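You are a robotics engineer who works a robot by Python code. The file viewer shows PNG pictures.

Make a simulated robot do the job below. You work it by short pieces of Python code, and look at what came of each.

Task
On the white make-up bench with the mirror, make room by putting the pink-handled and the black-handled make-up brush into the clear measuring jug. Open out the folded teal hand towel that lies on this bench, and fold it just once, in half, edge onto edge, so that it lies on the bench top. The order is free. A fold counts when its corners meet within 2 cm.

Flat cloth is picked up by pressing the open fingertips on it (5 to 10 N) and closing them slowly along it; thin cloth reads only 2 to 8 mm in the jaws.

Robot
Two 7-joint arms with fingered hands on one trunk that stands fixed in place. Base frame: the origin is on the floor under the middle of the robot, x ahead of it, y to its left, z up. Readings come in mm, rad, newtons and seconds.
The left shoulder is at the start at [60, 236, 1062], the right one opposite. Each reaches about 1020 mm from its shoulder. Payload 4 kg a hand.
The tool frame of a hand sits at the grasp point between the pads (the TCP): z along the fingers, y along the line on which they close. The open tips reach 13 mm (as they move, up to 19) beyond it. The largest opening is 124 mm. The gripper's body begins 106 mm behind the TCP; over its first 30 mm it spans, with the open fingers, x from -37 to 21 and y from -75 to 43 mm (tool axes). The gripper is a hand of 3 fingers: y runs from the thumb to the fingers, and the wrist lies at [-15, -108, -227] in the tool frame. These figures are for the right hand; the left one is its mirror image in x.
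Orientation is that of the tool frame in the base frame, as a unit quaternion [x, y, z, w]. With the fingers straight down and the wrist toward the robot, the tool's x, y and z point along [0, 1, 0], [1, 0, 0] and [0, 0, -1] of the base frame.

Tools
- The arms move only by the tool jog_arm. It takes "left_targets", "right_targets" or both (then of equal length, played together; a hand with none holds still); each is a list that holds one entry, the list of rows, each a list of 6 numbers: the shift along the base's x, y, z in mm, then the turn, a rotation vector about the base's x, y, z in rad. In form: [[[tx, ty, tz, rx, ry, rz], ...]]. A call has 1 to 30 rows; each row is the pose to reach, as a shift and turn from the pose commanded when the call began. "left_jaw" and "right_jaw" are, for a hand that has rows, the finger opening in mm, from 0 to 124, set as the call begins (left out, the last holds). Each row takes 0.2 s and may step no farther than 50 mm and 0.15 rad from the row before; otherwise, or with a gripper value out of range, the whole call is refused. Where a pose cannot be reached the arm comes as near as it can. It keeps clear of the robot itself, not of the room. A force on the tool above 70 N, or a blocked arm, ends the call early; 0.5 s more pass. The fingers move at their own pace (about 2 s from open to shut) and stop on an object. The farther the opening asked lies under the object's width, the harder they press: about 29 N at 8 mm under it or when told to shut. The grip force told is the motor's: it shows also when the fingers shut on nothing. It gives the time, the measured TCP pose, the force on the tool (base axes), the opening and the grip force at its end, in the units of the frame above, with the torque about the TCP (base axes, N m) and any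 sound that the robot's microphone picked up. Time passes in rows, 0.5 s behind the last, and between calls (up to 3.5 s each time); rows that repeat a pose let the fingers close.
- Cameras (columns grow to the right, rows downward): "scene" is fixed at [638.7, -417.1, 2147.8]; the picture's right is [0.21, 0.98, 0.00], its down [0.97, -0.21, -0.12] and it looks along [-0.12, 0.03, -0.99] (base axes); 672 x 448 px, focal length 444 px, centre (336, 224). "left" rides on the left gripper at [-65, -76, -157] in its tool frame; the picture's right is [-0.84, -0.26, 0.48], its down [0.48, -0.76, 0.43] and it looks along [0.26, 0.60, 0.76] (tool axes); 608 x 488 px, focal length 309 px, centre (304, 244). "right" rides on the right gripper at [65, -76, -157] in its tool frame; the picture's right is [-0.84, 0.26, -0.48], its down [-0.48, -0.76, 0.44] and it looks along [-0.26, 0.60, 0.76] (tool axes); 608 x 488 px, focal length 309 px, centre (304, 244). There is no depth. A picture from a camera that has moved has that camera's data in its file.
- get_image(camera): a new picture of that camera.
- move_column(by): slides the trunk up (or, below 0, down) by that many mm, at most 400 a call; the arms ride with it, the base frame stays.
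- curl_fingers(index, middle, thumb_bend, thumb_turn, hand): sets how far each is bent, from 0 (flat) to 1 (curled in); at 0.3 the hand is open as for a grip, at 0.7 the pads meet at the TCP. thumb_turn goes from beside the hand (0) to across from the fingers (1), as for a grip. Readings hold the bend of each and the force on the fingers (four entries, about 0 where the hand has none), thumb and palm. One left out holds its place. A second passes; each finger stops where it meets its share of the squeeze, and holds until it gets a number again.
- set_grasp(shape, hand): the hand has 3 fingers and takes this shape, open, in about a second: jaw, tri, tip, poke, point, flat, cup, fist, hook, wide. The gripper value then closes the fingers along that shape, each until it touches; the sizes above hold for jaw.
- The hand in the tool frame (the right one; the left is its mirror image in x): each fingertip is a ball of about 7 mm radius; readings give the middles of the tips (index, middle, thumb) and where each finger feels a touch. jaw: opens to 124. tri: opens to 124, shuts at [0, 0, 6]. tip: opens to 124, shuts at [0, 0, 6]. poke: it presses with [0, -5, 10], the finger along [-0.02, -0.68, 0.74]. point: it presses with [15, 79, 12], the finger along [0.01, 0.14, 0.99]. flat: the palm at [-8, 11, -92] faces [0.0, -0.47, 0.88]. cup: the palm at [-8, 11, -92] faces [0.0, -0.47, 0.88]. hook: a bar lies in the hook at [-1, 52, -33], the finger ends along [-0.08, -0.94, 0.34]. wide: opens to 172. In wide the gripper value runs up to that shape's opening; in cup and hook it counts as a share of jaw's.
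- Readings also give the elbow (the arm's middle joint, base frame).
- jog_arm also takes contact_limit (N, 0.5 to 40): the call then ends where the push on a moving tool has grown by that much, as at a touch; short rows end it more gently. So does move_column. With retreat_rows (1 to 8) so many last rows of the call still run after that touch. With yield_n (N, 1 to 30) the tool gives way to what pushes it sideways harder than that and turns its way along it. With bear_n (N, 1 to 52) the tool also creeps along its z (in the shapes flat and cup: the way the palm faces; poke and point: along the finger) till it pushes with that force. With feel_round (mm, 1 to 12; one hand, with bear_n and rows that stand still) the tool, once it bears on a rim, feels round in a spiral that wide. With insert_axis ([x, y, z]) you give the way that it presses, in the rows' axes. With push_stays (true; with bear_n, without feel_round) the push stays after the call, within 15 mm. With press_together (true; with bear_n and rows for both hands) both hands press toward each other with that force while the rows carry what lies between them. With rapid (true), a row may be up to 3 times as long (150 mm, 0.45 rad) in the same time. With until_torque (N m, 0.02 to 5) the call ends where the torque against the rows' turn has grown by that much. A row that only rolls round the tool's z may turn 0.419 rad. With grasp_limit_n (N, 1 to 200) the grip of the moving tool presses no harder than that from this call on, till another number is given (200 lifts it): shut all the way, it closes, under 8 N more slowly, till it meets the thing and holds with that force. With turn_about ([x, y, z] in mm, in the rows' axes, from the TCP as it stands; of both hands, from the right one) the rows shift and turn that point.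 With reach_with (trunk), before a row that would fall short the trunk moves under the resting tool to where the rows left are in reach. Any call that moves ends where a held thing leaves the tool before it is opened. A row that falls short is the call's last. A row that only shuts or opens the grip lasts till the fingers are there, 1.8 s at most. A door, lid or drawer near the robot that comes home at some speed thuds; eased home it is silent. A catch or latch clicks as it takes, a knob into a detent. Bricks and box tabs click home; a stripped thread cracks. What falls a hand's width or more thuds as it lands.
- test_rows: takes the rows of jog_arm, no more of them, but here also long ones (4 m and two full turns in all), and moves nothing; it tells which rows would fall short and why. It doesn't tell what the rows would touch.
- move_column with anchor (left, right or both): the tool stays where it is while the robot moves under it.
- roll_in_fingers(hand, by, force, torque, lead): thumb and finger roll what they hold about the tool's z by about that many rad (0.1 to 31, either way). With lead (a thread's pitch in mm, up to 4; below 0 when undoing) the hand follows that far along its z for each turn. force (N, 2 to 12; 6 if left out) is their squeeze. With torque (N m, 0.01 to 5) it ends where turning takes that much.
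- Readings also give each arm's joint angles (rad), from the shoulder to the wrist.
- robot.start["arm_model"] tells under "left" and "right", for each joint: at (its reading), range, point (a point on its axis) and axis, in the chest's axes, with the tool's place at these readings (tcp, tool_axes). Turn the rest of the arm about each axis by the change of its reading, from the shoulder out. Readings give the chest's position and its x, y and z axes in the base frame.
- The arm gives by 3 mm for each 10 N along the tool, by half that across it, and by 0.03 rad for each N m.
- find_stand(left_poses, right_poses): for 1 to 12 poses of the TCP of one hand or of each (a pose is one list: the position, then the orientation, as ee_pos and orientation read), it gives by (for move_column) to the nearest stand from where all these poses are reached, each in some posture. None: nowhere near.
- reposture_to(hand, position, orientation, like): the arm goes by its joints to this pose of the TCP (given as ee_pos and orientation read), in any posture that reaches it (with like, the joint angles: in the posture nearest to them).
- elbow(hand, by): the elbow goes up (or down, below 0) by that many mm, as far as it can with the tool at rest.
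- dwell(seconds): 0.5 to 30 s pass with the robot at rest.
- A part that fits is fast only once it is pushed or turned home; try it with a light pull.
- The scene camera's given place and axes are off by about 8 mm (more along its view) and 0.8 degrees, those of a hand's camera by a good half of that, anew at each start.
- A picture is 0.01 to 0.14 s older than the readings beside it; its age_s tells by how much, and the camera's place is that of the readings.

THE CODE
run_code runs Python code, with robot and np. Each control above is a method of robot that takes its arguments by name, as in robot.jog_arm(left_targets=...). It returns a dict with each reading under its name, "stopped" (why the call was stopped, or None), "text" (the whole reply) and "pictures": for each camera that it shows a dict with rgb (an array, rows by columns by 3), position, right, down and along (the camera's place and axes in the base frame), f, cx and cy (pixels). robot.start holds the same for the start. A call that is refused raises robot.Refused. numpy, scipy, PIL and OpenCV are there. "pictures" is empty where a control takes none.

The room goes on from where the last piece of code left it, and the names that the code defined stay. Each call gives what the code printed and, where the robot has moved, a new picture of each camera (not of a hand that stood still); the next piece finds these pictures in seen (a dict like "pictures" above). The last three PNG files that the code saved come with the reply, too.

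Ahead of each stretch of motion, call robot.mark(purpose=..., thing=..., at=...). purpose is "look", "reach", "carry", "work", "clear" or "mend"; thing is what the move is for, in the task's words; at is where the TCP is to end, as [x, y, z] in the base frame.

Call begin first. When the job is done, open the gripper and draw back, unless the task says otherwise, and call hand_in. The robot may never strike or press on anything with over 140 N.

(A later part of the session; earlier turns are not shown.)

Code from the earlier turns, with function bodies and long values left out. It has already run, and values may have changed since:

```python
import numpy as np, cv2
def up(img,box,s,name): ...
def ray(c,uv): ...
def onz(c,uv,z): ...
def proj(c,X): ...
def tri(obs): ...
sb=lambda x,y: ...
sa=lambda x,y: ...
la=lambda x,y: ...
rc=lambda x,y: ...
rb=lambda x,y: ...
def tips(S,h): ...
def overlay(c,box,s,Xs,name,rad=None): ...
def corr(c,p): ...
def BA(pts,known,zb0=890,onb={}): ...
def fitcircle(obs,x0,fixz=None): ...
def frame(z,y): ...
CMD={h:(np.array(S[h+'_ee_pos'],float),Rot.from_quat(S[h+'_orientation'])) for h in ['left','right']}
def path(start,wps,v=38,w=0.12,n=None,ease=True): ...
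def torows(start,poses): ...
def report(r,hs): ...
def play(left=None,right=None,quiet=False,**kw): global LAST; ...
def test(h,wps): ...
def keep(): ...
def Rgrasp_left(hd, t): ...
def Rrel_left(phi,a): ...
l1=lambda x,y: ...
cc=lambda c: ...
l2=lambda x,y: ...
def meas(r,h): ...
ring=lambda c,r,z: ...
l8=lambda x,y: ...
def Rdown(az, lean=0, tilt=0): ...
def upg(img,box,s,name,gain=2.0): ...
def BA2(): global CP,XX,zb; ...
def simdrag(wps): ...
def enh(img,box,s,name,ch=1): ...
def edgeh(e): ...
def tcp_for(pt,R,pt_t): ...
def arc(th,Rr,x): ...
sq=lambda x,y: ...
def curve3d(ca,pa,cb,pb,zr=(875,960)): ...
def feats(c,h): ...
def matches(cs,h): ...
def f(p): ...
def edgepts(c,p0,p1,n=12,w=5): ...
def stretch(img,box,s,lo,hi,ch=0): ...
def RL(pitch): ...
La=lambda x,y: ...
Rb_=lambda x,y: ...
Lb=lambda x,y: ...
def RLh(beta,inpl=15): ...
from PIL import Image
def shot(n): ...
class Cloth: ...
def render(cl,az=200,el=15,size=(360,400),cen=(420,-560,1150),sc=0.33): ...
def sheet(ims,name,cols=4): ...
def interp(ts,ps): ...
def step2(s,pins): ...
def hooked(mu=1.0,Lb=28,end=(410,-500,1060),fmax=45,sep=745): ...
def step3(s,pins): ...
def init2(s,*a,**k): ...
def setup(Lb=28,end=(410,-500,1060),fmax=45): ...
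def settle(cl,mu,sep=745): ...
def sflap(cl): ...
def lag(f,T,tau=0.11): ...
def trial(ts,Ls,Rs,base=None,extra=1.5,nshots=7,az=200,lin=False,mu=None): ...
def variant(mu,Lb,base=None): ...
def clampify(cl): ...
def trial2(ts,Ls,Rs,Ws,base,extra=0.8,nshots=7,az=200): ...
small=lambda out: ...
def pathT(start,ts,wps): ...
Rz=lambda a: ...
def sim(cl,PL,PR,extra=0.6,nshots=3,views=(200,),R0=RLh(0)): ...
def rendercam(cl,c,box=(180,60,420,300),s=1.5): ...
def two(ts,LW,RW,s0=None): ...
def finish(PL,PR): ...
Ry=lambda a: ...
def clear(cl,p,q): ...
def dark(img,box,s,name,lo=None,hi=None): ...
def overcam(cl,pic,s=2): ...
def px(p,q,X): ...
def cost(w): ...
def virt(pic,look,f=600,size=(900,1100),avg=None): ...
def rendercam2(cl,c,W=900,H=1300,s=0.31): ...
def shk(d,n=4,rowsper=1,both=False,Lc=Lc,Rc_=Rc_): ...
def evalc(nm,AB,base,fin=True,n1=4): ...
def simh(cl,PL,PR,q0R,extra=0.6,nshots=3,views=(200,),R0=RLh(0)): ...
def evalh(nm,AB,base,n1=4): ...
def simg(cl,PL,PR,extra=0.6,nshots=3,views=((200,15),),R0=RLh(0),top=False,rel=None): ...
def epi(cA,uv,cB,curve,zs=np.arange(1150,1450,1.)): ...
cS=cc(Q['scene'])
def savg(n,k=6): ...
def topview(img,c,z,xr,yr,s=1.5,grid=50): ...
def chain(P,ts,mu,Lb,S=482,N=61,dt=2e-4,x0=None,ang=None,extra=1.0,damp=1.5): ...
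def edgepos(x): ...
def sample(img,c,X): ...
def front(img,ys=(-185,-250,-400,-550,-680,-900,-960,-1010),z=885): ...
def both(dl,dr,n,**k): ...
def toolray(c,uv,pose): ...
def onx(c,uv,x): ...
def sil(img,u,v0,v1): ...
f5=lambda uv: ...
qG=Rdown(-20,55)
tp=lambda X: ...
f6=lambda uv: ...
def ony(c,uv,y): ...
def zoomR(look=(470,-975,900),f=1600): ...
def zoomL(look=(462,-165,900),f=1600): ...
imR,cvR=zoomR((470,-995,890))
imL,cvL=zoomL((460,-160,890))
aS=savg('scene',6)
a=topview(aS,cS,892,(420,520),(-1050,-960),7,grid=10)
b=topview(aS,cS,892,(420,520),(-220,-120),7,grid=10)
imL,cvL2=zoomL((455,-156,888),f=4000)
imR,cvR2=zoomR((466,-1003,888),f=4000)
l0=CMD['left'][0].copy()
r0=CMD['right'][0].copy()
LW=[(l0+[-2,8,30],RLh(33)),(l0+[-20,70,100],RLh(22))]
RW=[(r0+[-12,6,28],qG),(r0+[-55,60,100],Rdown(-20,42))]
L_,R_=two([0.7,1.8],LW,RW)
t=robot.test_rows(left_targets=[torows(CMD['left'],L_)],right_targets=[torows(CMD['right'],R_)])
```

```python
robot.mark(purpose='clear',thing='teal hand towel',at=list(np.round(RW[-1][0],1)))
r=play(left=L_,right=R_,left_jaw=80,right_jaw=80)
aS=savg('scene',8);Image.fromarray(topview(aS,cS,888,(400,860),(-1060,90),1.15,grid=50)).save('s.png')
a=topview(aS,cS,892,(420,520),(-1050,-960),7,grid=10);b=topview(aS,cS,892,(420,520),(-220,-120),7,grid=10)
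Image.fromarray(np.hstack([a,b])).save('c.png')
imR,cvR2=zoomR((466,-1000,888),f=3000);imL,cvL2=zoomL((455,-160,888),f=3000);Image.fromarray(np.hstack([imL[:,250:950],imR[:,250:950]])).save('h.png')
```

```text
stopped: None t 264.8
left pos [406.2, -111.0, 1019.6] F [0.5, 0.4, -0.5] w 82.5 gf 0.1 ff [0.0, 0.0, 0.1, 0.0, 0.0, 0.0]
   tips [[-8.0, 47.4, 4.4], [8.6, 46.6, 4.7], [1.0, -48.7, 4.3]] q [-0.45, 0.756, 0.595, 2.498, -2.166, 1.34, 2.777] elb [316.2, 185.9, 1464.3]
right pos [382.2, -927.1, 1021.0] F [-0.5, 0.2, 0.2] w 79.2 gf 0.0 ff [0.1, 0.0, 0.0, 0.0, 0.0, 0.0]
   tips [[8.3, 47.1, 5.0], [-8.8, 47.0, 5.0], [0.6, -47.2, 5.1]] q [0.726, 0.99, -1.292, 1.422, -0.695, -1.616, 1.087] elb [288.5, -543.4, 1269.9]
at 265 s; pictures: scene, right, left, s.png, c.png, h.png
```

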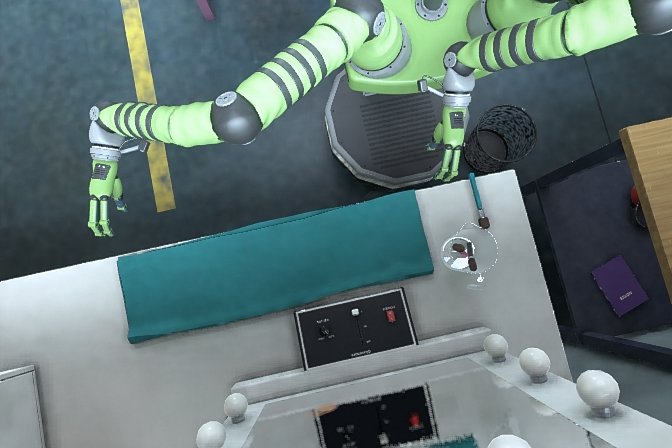

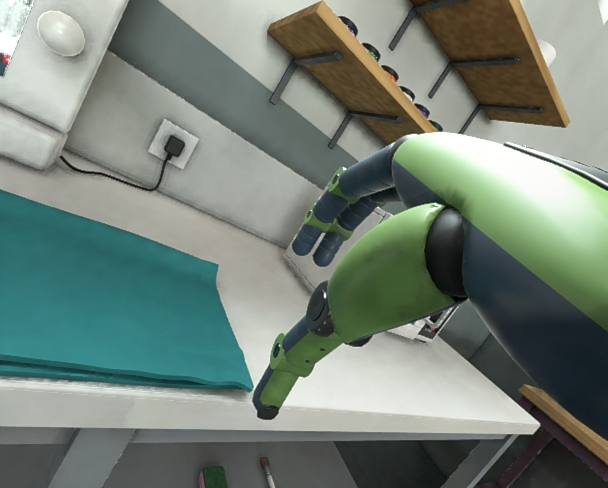

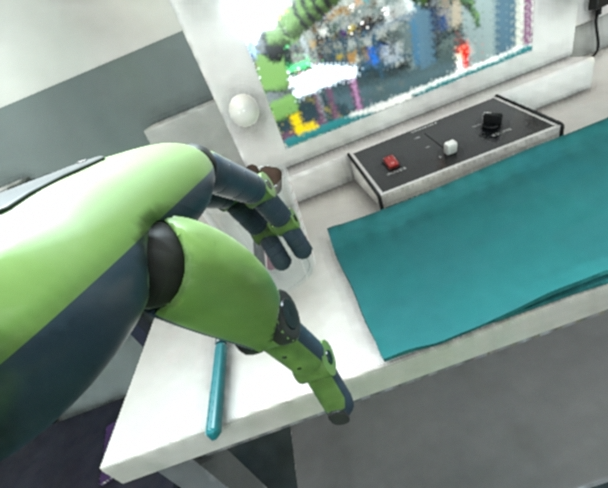

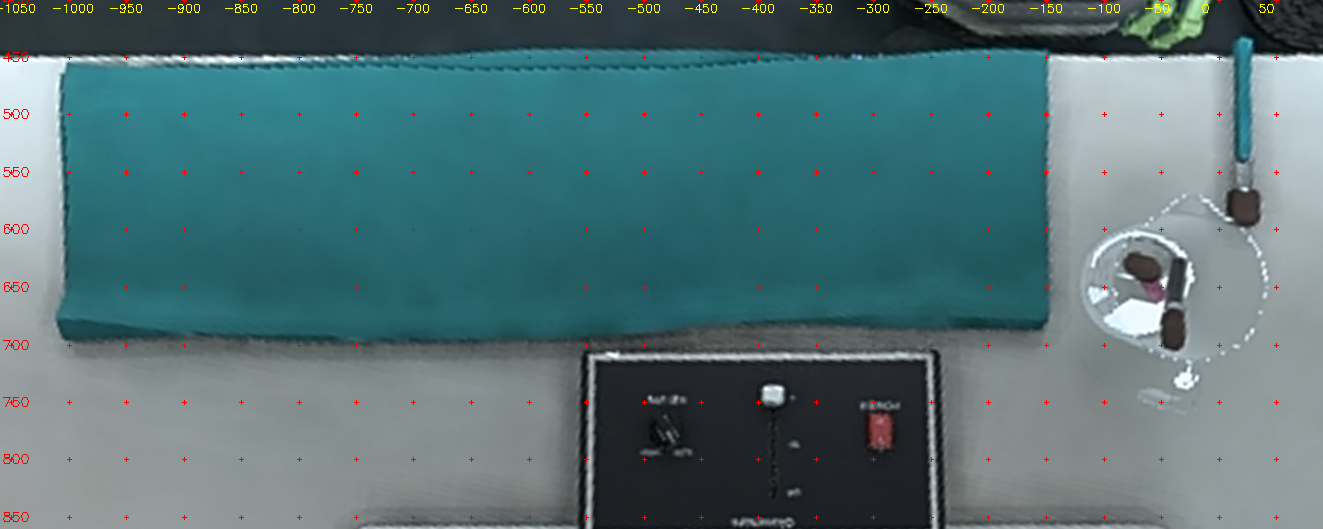

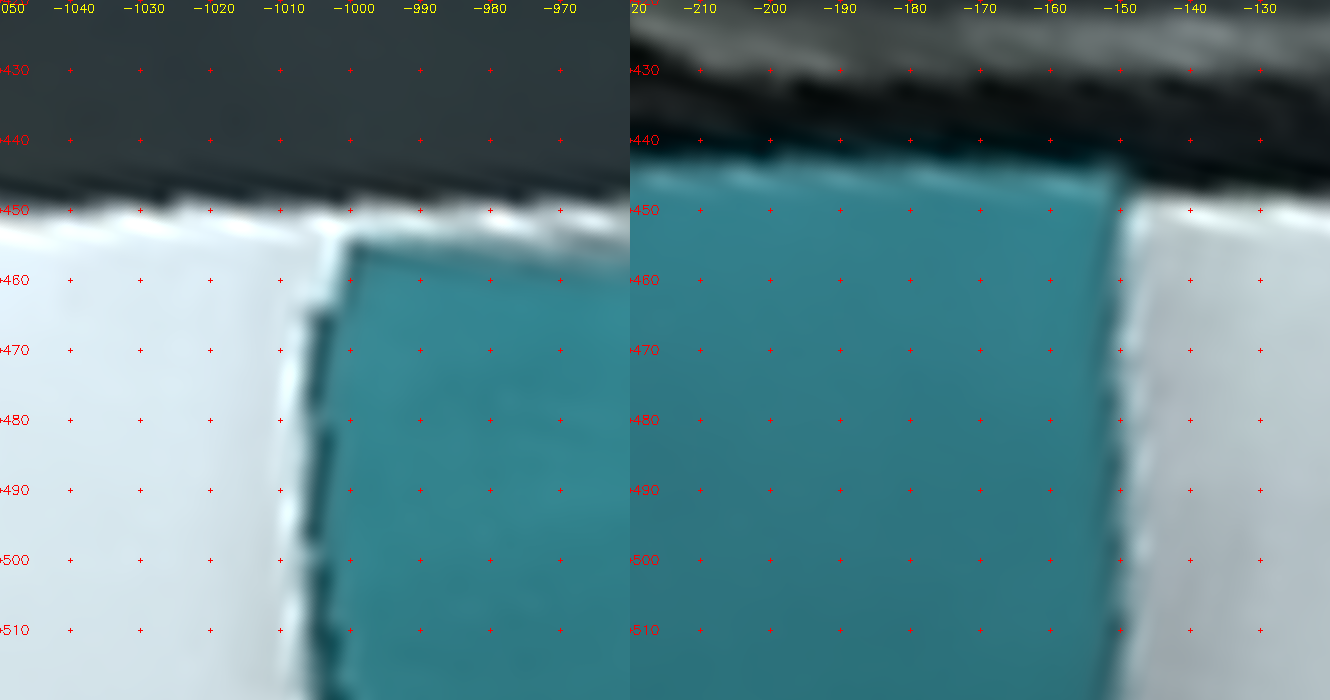

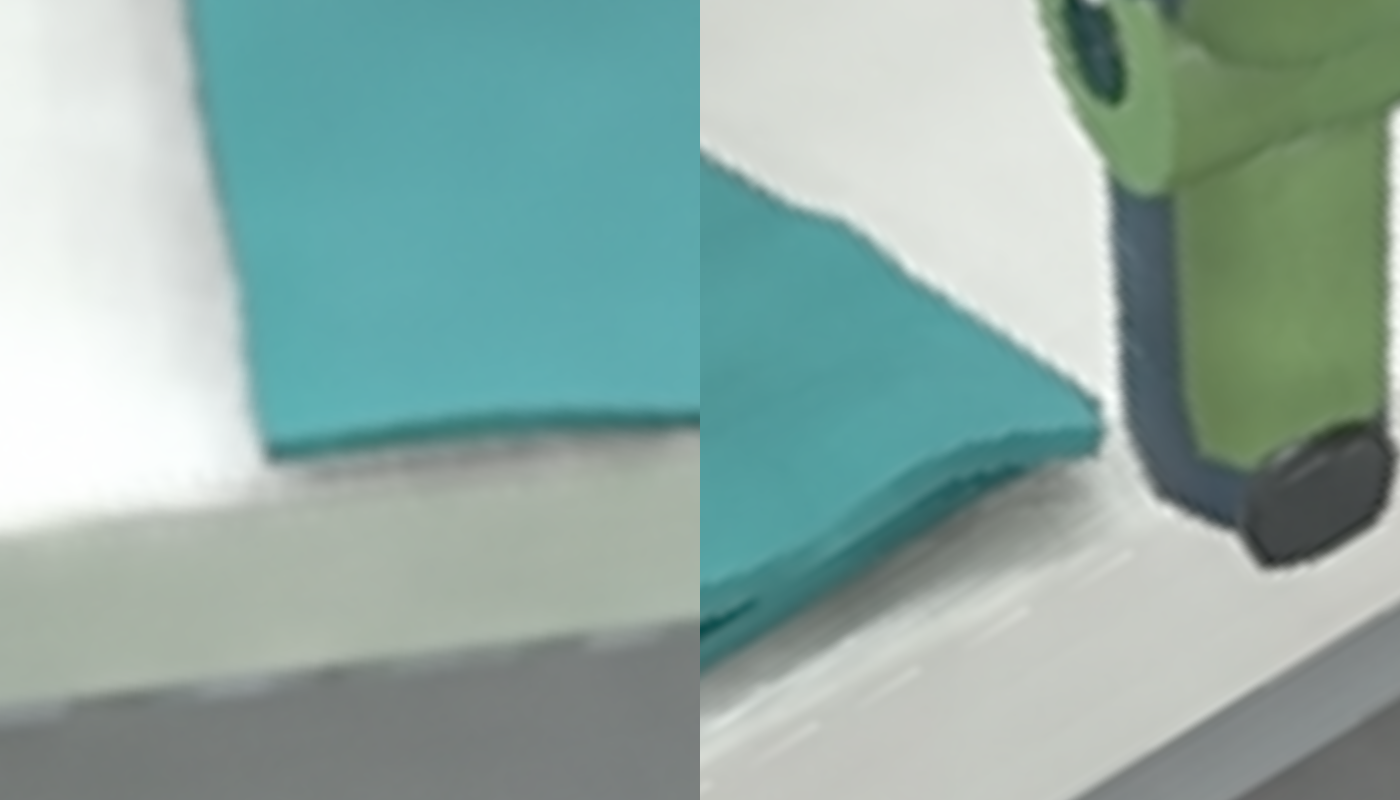

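```python
for z in (889,892): print('L4',onz(cvL2,(250+268,443),z).round(1),'L1',onz(cvR2,(250+1098-700,425),z).round(1))
s0=robot.start['pictures']['scene']['rgb']
Image.fromarray(np.vstack([s0,aS.astype(np.uint8)])).resize((1008,1344),Image.BICUBIC).save('cmp.png')
a=topview(s0.astype(float),cS,900,(420,860),(-580,80),1.05,grid=100);b=topview(aS,cS,900,(420,860),(-580,80),1.05,grid=100)
Image.fromarray(np.hstack([a,b])).save('c.png')
```

```text
L4 [ 450.1 -150.6  889. ] L1 [  457.6 -1000.    889. ]
L4 [ 448.  -150.4  892. ] L1 [ 454.5 -997.2  892. ]
at 265 s; pictures: cmp.png, c.png
```

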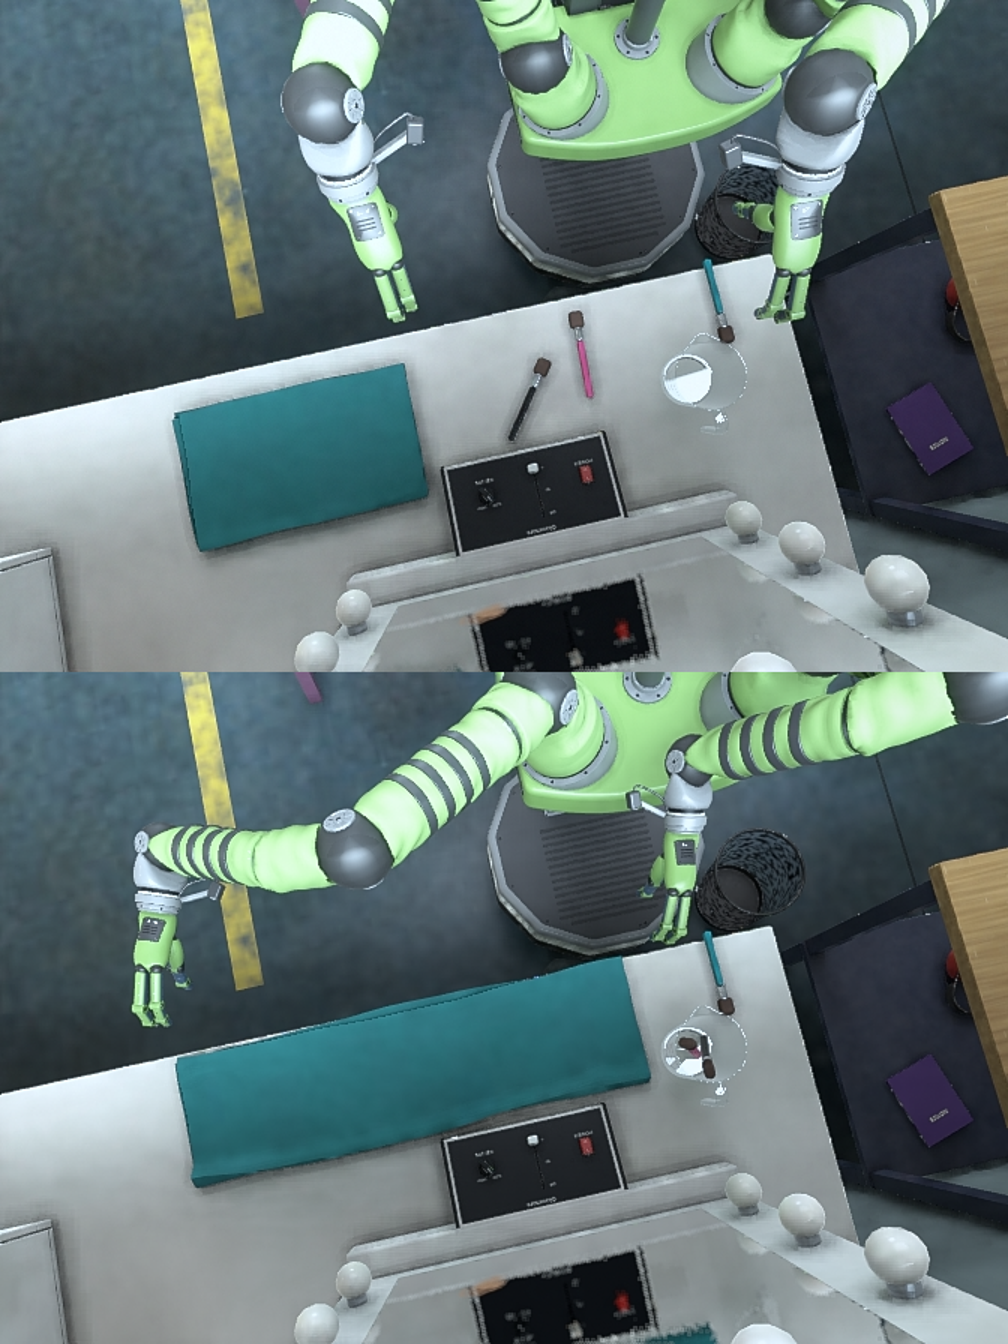

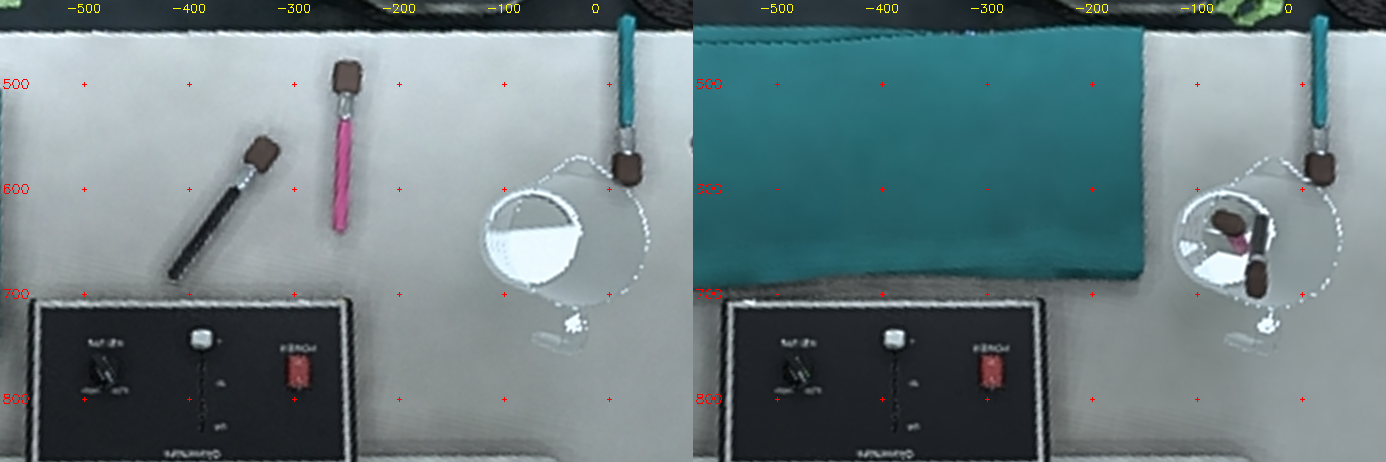

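Request:
hand_in()

```text
Handed in.
```

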